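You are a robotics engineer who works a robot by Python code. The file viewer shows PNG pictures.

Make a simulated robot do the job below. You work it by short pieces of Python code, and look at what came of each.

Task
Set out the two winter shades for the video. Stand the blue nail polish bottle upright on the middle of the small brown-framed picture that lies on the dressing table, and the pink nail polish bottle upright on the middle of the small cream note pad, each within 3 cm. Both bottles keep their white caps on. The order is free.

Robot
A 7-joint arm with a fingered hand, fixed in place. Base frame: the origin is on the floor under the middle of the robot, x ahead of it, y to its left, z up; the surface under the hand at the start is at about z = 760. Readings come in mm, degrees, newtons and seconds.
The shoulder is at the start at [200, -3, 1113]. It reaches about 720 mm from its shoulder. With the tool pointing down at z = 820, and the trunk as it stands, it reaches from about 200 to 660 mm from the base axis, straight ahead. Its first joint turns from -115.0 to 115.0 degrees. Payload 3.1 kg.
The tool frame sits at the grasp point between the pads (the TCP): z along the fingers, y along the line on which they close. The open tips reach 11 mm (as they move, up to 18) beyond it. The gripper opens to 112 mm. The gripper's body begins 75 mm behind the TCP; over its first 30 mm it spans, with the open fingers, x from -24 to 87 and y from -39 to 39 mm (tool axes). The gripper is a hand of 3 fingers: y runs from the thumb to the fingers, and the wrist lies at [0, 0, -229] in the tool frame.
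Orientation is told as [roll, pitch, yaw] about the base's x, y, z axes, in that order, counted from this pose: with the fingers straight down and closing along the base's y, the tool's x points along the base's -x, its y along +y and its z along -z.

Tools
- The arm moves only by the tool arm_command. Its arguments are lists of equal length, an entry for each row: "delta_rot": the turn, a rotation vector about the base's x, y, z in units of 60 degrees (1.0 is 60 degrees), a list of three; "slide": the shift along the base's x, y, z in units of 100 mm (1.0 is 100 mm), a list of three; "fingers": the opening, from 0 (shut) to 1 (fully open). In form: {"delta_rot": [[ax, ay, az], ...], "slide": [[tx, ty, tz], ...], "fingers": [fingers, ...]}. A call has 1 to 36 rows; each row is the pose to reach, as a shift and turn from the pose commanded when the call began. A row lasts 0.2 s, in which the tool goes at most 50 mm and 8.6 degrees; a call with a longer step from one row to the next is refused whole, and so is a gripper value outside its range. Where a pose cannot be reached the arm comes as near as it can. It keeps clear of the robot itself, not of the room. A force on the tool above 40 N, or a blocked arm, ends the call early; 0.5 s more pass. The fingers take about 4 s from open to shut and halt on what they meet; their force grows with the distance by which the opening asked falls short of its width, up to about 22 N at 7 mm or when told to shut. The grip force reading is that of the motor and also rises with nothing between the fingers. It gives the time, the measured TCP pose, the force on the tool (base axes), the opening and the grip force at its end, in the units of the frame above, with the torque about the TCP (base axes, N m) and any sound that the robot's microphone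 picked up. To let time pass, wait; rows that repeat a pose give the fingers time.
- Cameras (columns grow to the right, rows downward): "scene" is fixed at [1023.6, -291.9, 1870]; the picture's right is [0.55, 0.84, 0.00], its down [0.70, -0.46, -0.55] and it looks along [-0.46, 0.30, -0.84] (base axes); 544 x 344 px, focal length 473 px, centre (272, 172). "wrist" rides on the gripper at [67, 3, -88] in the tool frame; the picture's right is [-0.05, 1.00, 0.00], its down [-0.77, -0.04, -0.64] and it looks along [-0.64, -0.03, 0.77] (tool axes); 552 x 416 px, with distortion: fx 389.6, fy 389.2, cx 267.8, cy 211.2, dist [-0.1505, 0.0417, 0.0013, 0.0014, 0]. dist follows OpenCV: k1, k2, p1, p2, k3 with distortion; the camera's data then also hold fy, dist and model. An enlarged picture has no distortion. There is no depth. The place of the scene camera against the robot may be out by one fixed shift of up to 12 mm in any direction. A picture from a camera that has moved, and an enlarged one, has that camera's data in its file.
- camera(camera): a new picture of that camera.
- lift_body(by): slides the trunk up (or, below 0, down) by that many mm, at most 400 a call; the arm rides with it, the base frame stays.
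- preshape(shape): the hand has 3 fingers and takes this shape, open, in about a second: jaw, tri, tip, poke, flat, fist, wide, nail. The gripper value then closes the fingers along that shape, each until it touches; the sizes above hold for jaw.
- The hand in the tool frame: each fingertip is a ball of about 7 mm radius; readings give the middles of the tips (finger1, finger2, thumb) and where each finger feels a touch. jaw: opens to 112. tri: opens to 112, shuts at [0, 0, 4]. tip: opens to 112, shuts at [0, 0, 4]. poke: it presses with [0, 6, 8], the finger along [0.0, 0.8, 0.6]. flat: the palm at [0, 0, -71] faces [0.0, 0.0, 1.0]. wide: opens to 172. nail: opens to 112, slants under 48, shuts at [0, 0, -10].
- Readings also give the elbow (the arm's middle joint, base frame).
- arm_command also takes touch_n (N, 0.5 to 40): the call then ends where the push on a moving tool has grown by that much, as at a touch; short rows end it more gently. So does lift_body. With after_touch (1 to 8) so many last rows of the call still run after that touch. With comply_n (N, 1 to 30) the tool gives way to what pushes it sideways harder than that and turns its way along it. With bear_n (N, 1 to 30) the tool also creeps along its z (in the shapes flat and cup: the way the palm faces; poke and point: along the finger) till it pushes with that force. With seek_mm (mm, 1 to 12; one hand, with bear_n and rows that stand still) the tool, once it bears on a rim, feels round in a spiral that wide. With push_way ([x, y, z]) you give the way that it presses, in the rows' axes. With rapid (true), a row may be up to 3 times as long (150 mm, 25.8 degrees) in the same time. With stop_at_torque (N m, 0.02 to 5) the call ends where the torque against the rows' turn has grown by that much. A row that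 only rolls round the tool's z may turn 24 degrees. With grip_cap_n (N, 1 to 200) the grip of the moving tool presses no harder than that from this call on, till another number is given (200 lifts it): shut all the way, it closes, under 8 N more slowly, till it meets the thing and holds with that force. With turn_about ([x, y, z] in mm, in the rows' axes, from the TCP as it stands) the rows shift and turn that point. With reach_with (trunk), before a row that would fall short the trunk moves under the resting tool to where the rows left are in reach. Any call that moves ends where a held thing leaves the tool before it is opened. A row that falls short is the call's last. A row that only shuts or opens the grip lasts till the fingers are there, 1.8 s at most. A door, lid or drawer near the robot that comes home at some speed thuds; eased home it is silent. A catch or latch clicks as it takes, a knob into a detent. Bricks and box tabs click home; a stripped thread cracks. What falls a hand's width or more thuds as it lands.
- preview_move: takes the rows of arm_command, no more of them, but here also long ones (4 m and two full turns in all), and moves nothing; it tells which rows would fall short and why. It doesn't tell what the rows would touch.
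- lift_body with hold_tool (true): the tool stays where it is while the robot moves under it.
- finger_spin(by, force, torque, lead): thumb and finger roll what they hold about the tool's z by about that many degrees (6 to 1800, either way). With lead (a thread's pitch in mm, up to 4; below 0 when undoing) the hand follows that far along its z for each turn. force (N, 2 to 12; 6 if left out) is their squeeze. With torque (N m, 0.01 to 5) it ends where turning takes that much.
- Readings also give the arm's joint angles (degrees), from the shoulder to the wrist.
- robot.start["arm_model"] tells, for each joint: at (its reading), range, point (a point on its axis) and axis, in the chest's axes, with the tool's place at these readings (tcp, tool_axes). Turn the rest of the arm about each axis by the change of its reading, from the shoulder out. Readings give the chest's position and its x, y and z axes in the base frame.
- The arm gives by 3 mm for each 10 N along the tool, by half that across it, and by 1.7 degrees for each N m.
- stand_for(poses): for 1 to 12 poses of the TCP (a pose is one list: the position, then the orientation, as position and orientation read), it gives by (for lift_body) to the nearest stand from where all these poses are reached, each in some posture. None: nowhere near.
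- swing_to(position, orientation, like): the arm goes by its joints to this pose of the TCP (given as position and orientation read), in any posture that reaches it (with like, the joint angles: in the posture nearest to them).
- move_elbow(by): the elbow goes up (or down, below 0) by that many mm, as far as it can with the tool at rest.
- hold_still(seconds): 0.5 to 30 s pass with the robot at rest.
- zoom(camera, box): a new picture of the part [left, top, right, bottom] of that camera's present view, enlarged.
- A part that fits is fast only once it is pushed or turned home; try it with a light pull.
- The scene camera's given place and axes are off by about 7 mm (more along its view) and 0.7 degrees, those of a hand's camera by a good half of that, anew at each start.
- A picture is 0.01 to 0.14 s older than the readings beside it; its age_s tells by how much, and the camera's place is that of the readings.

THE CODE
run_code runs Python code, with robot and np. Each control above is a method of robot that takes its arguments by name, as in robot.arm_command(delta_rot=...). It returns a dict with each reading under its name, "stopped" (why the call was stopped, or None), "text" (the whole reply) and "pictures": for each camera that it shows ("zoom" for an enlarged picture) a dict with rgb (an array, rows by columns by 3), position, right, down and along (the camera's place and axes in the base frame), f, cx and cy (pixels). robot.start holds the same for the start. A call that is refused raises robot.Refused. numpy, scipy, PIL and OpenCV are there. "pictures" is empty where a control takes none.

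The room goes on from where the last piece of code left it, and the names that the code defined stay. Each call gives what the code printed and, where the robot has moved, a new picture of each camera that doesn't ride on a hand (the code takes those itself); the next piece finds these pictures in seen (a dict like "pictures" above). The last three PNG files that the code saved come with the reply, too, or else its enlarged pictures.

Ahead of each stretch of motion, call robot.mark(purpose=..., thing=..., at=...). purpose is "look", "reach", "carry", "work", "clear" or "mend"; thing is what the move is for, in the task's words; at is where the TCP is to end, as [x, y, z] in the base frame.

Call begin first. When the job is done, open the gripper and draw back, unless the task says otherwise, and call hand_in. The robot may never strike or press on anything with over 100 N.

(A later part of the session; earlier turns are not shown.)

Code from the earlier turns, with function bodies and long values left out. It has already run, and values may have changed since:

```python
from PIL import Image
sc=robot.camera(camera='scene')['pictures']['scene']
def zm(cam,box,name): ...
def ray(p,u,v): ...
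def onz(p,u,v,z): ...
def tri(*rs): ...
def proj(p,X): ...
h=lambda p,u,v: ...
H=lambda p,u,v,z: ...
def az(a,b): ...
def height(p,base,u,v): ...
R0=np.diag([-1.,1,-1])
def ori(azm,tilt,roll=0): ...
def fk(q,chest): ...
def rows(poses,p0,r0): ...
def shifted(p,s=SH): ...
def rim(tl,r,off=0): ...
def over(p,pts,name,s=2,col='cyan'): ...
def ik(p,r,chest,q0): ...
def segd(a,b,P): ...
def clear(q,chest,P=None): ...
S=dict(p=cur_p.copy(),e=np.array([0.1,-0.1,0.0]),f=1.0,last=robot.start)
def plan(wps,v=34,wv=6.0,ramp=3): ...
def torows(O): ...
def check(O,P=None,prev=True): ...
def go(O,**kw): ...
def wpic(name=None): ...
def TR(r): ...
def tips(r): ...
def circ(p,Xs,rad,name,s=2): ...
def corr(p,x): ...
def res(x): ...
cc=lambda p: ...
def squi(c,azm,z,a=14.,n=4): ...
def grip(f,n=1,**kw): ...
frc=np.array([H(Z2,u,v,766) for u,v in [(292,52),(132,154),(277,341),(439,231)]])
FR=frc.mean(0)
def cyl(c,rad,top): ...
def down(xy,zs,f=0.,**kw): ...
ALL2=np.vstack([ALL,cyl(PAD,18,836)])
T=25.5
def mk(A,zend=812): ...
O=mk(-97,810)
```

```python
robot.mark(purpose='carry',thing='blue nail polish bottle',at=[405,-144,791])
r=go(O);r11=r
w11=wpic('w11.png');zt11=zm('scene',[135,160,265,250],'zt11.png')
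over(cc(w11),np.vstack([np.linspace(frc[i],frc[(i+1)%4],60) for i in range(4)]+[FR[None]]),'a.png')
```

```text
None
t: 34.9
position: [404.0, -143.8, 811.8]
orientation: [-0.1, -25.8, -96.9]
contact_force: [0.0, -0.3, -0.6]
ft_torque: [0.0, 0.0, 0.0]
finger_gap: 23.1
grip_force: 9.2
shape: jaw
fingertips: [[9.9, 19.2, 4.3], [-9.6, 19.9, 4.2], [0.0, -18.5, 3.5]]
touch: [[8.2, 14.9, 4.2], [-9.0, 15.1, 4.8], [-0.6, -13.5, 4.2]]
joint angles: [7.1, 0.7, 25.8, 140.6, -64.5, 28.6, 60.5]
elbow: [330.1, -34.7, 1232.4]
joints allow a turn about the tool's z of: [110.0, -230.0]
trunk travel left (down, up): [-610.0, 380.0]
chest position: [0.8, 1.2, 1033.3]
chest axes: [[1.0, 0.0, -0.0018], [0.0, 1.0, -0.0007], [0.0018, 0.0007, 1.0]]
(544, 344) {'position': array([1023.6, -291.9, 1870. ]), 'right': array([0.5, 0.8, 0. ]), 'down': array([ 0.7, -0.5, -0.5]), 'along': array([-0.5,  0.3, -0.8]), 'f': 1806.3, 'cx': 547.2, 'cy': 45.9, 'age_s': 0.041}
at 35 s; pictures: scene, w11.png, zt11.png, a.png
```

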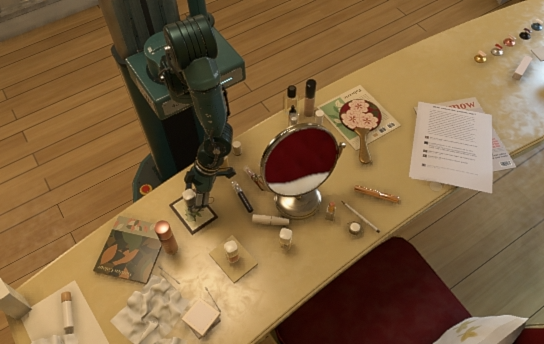

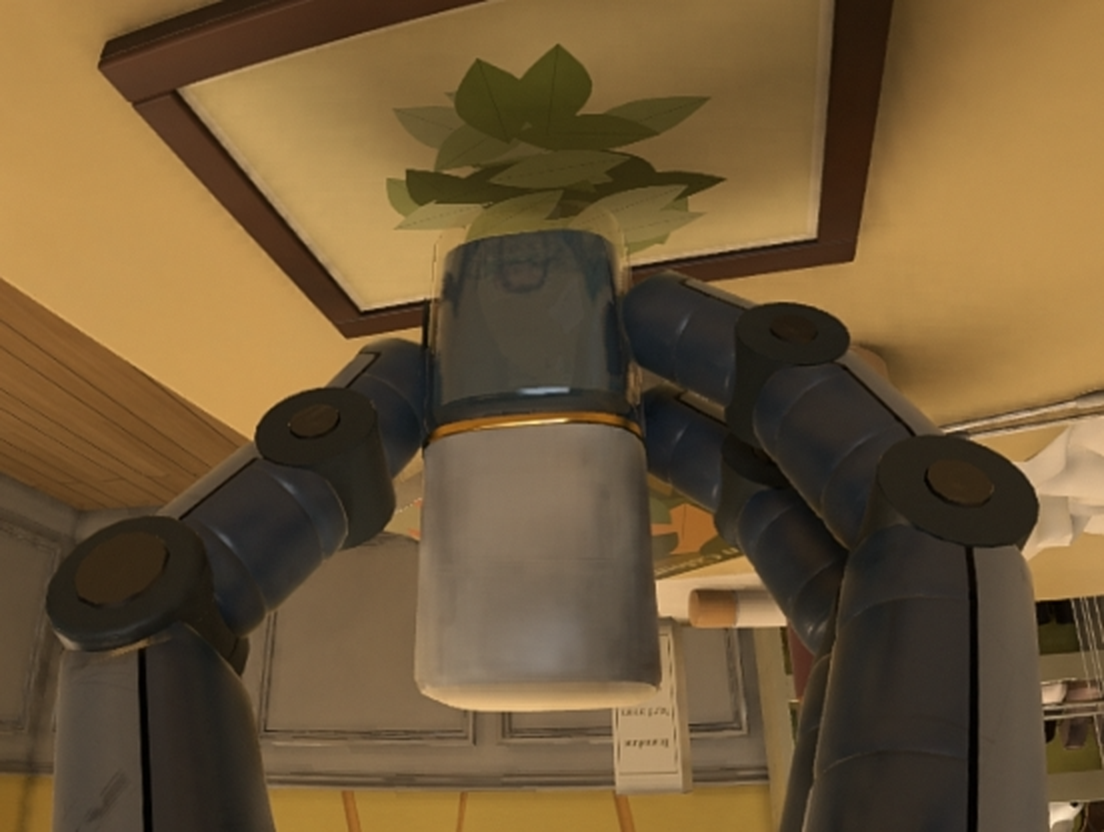

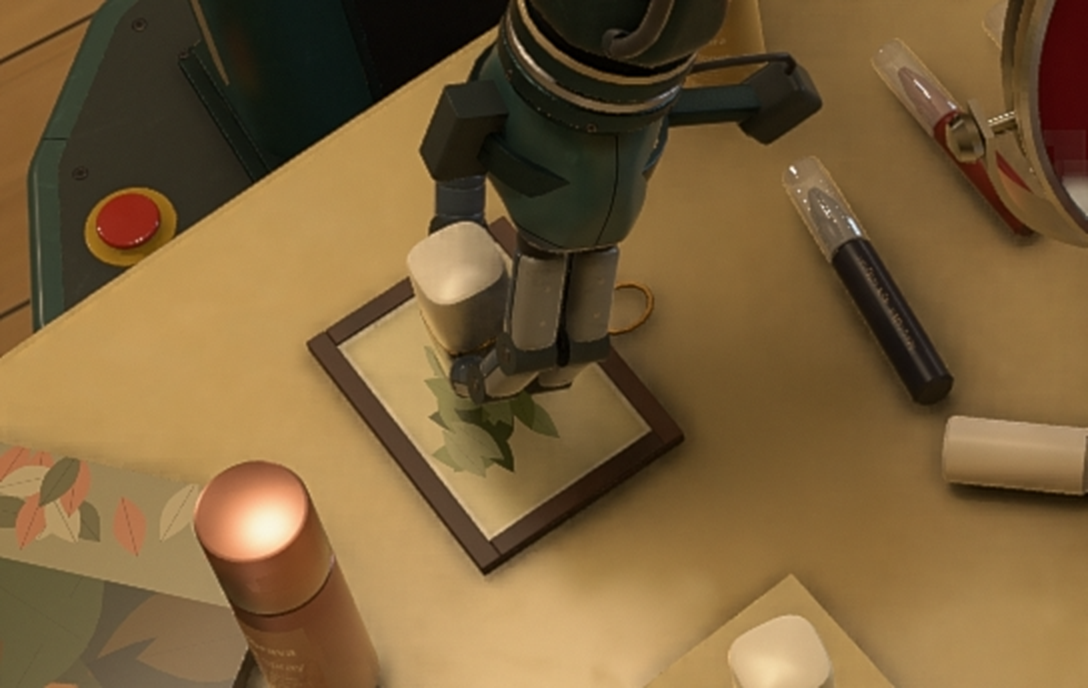

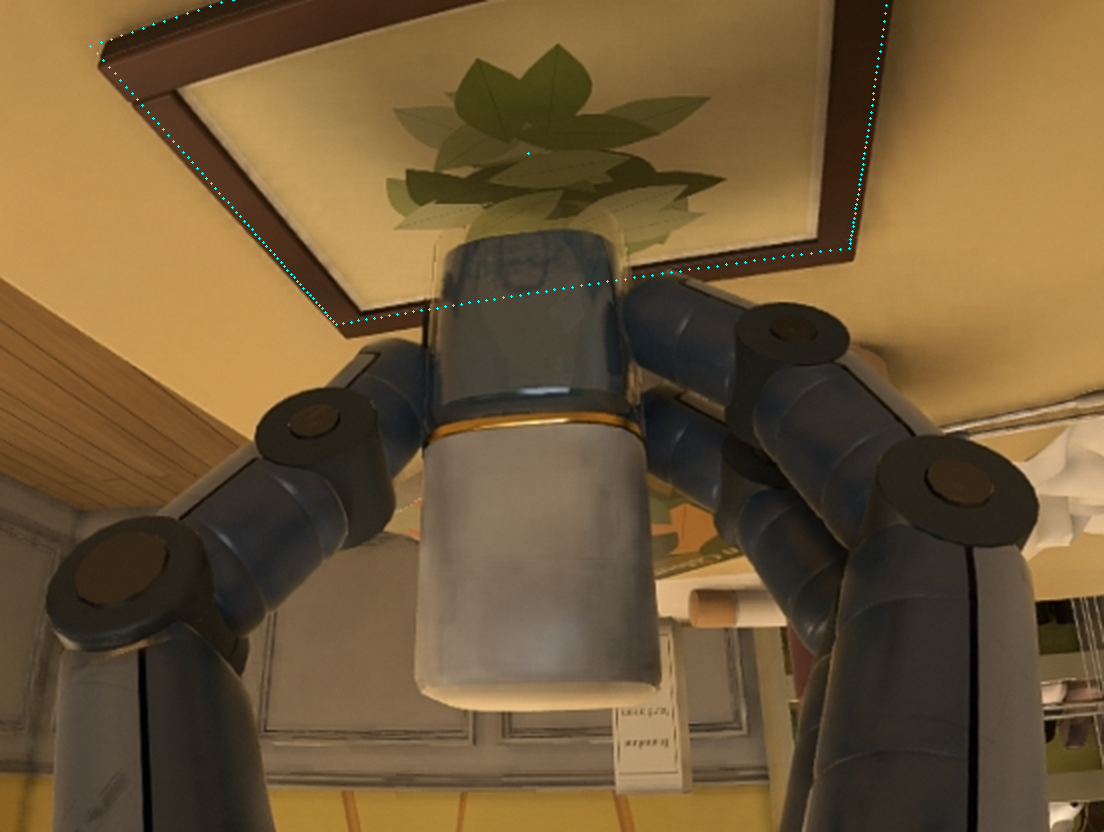

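```python
r=down([406.5,-144.5],[804,799,795.5,793,791.5,790,788.5,787,785.5,784,783],touch_n=2.5);r12=r
w12=wpic('w12.png');zt12=zm('scene',[150,180,240,240],'zt12.png')
```

```text
stopped in row 8: the force on the tool changed by as much as was asked; the commanded pose now lies on the row's line, as far along as the tool got
t: 37.1
position: [406.1, -146.7, 790.5]
orientation: [0.0, -25.8, -96.9]
contact_force: [0.5, -0.5, 1.4]
ft_torque: [-0.01, 0.0, 0.01]
finger_gap: 23.0
grip_force: 10.0
shape: jaw
fingertips: [[9.9, 19.2, 4.3], [-9.6, 19.9, 4.2], [0.0, -18.5, 3.5]]
touch: [[7.7, 14.6, 5.4], [-9.0, 15.0, 4.3], [0.1, -13.2, 4.0]]
joint angles: [8.3, -0.8, 31.6, 139.4, -72.3, 27.0, 69.8]
elbow: [347.4, -39.7, 1219.4]
joints allow a turn about the tool's z of: [100.0, -240.0]
trunk travel left (down, up): [-610.0, 380.0]
chest position: [0.5, 1.2, 1033.3]
chest axes: [[1.0, 0.0, -0.0016], [0.0, 1.0, -0.0007], [0.0016, 0.0007, 1.0]]
stopped in row 8: the force on the tool changed by as much as was asked; the commanded pose now lies on the row's line, as far along as the tool got
(544, 344) {'position': array([1023.6, -291.9, 1870. ]), 'right': array([0.5, 0.8, 0. ]), 'down': array([ 0.7, -0.5, -0.5]), 'along': array([-0.5,  0.3, -0.8]), 'f': 2709.4, 'cx': 713.5, 'cy': -45.9, 'age_s': 0.026}
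at 37 s; pictures: scene, w12.png, zt12.png
```

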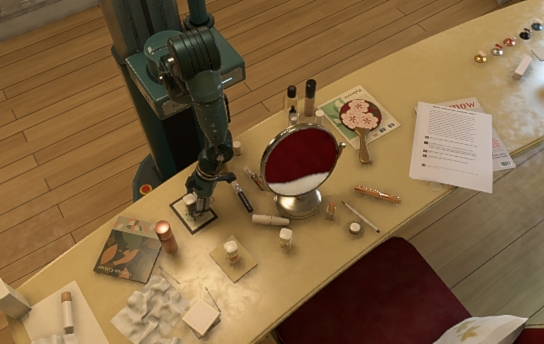

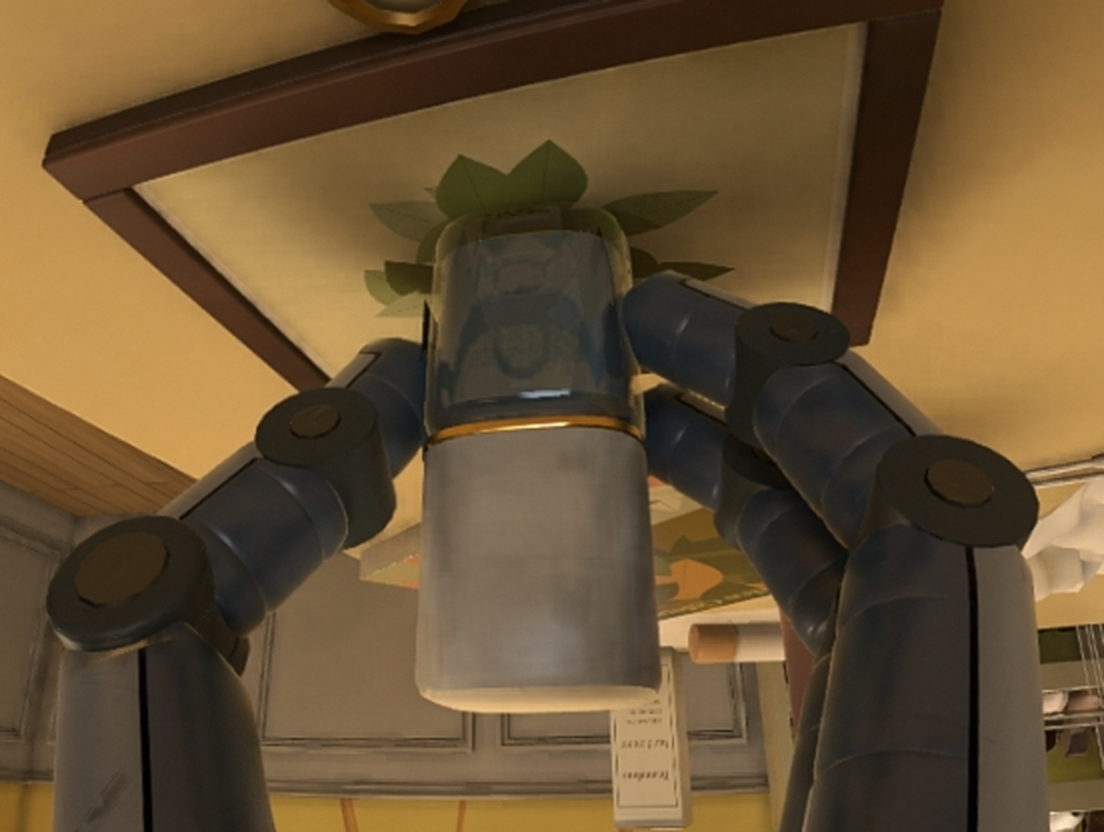

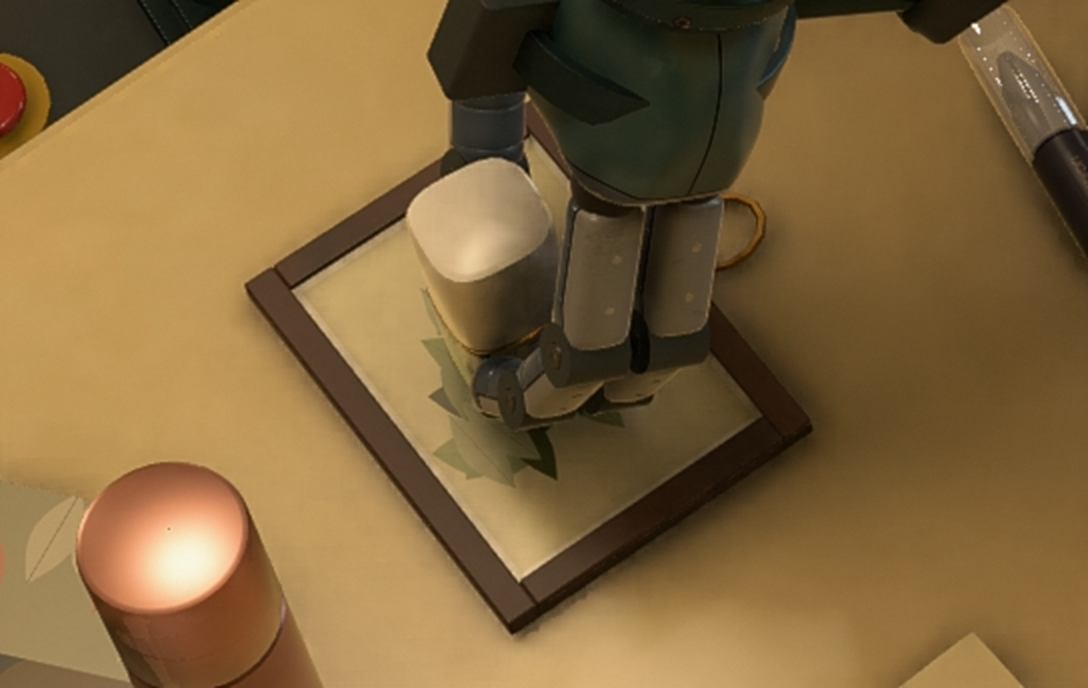

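```python
robot.mark(purpose='clear',thing='blue nail polish bottle',at=[408,-128,950])
r=grip(0.5)
assert r['finger_gap']>48
O=plan([([406,-140,860],(-97,25.5),.55),([408,-128,950],(-97,25.5),.75)],v=34,ramp=2);check(O,ALL2)
r=go(O)
zf=zm('scene',[155,180,305,290],'zf.png')
sf=robot.camera(camera='scene')['pictures']['scene']
Image.fromarray(sf['rgb']).resize((1632,1032),Image.LANCZOS).save('sf.png')
d=np.abs(sf['rgb'].astype(int)-sc['rgb'].astype(int)).max(2)
Image.fromarray(np.clip(d*4,0,255).astype('uint8')).resize((1088,688)).save('diff.png')
```

```text
None
t: 39.2
position: [407.6, -145.2, 790.5]
orientation: [0.0, -25.8, -96.9]
contact_force: [0.1, -0.5, -0.1]
mean force: [0.05, 0.05, 0.23]
ft_torque: [0.0, 0.04, -0.01]
finger_gap: 55.6
grip_force: 0.1
shape: jaw
fingertips: [[10.1, 34.0, 3.6], [-10.5, 34.3, 5.9], [0.1, -36.5, 2.9]]
joint angles: [8.1, -0.8, 31.8, 139.2, -72.2, 27.0, 69.7]
elbow: [352.3, -39.2, 1215.9]
joints allow a turn about the tool's z of: [100.0, -240.0]
trunk travel left (down, up): [-610.0, 380.0]
chest position: [0.6, 1.3, 1033.3]
chest axes: [[1.0, 0.0, -0.0017], [0.0, 1.0, -0.0007], [0.0017, 0.0007, 1.0]]
[ 406.1 -145.8  801.2  -96.9   25.7] [  7.  -0.  29. 139. -68.  28.  65.] 0 [202. 102. 102.  94.  71.]
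[ 406.  -143.9  822.5  -97.    25.6] [  7.   1.  23. 140. -59.  30.  55.] 0 [202. 106. 106.  96.  70.]
[ 406.  -140.6  854.5  -97.    25.5] [  6.   1.  15. 140. -48.  35.  42.] 0 [202. 117. 117.  99.  76.]
[ 406.2 -136.9  886.4  -97.    25.5] [  6.   0.   8. 138. -40.  42.  33.] 0 [202. 132. 132. 102.  94.]
[ 407.  -132.7  918.2  -97.    25.5] [  6.  -0.   2. 135. -35.  49.  26.] 0 [202. 150. 150. 110.  91.]
[ 407.6 -129.6  939.4  -97.    25.5] [  5.  -0.  -1. 132. -32.  55.  22.] 0 [202. 163. 163. 120.  89.]
[ 408.  -128.   950.   -97.    25.5] [  5.  -1.  -3. 131. -31.  57.  21.] 0 [202. 171. 171. 126.  89.]
every row is in reach
fingertips at the last pose, as now bent (base frame): [[443.0, -124.0, 941.0], [442.0, -142.0, 949.0], [373.0, -124.0, 946.0]]
None
t: 41.1
position: [409.3, -126.6, 949.3]
orientation: [-0.1, -25.2, -97.1]
contact_force: [0.1, 0.4, 0.2]
ft_torque: [-0.03, 0.03, 0.03]
finger_gap: 81.7
grip_force: 0.1
shape: jaw
fingertips: [[9.5, 48.5, 4.1], [-9.8, 47.9, 5.2], [0.2, -49.7, 3.8]]
joint angles: [3.9, 1.6, -2.8, 131.0, -30.6, 56.7, 19.8]
elbow: [219.6, -11.9, 1269.0]
joints allow a turn about the tool's z of: [160.0, -200.0]
trunk travel left (down, up): [-610.0, 380.0]
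chest position: [1.5, 1.4, 1032.1]
chest axes: [[1.0, 0.0, -0.0012], [0.0, 1.0, -0.0009], [0.0012, 0.0009, 1.0]]
(544, 344) {'position': array([1023.6, -291.9, 1870. ]), 'right': array([0.5, 0.8, 0. ]), 'down': array([ 0.7, -0.5, -0.5]), 'along': array([-0.5,  0.3, -0.8]), 'f': 1477.8, 'cx': 403.3, 'cy': -25.0, 'age_s': 0.043}
at 41 s; pictures: scene, zf.png, sf.png, diff.png
```

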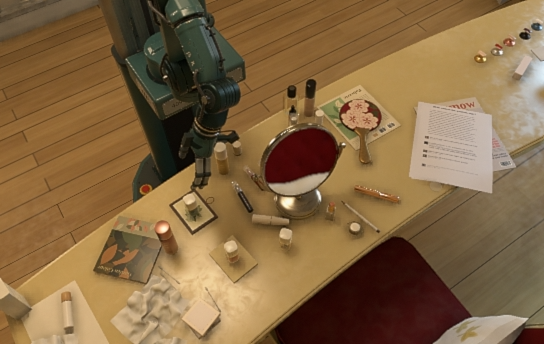

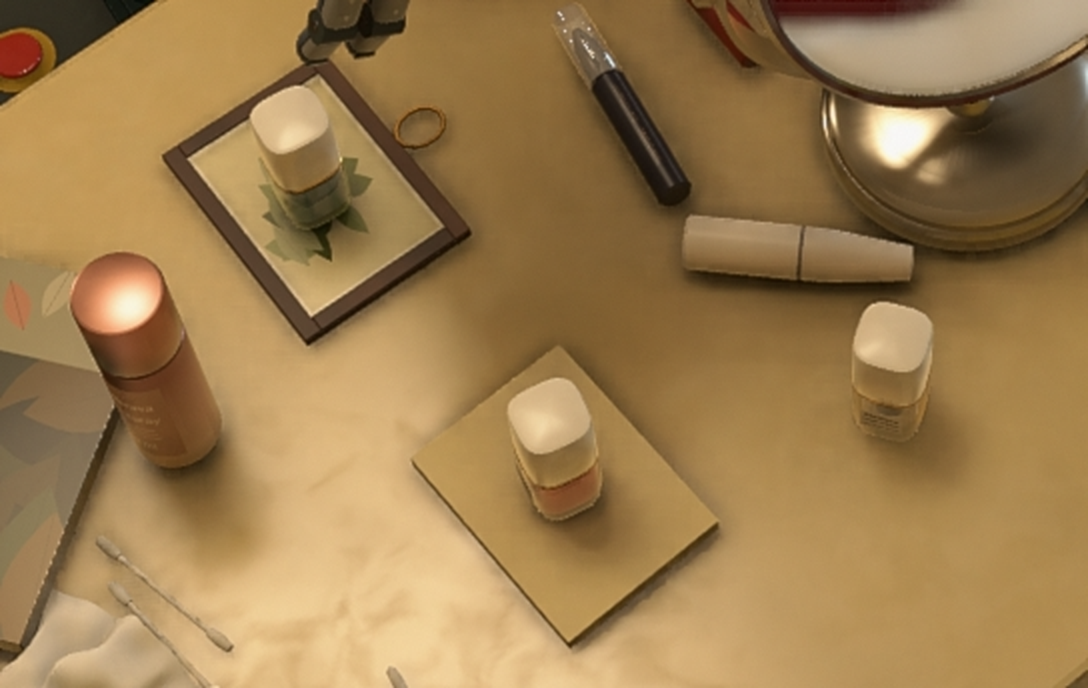

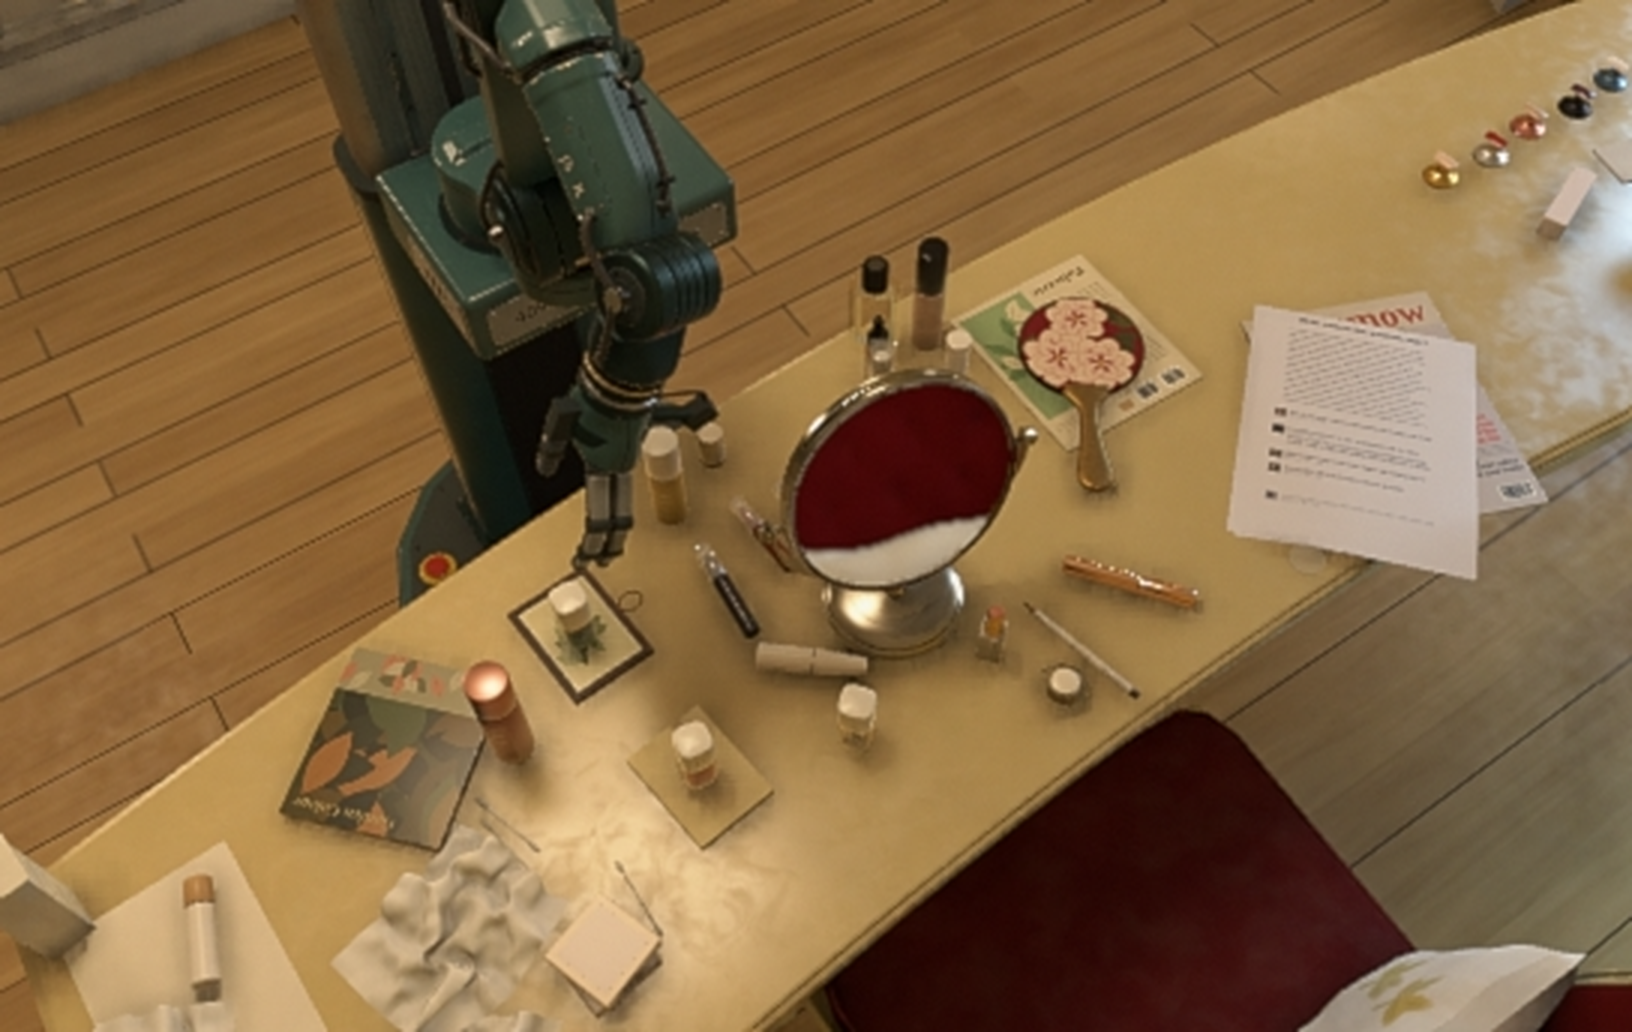

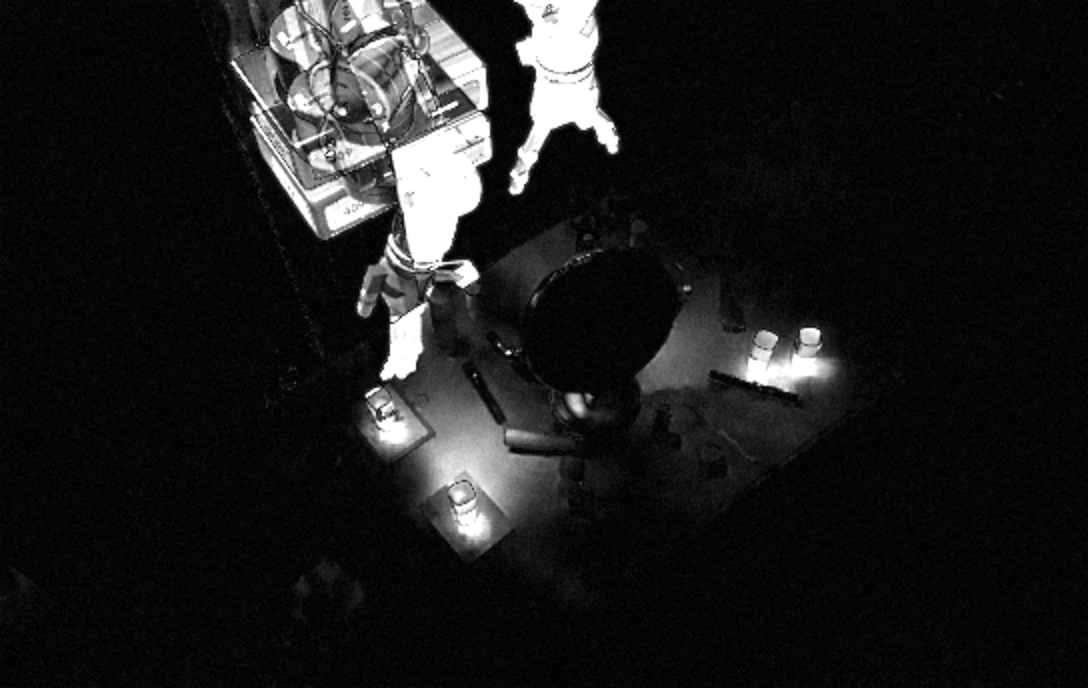

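```python
Z=cc(zf)
for n,top,cs,z in [('blue',(289,119),[(323,52),(163,154),(308,341),(470,231)],766),('pink',(550,415),[(559,345),(412,458),(570,640),(718,522)],770)]:
    c=np.mean([H(Z,u,v,z) for u,v in cs],0);b=H(Z,*top,z+65);print(n,c,b,np.linalg.norm((b-c)[:2]))
```

```text
blue [ 405.9 -145.8  766. ] [ 406.8 -147.5  831. ] 1.905664233617094
pink [ 581.1 -128.9  770. ] [ 578.7 -127.8  835. ] 2.6388185572370975
at 41 s; pictures: none, as the robot has not moved
```

Request:
hand_in()

```text
Handed in.
```

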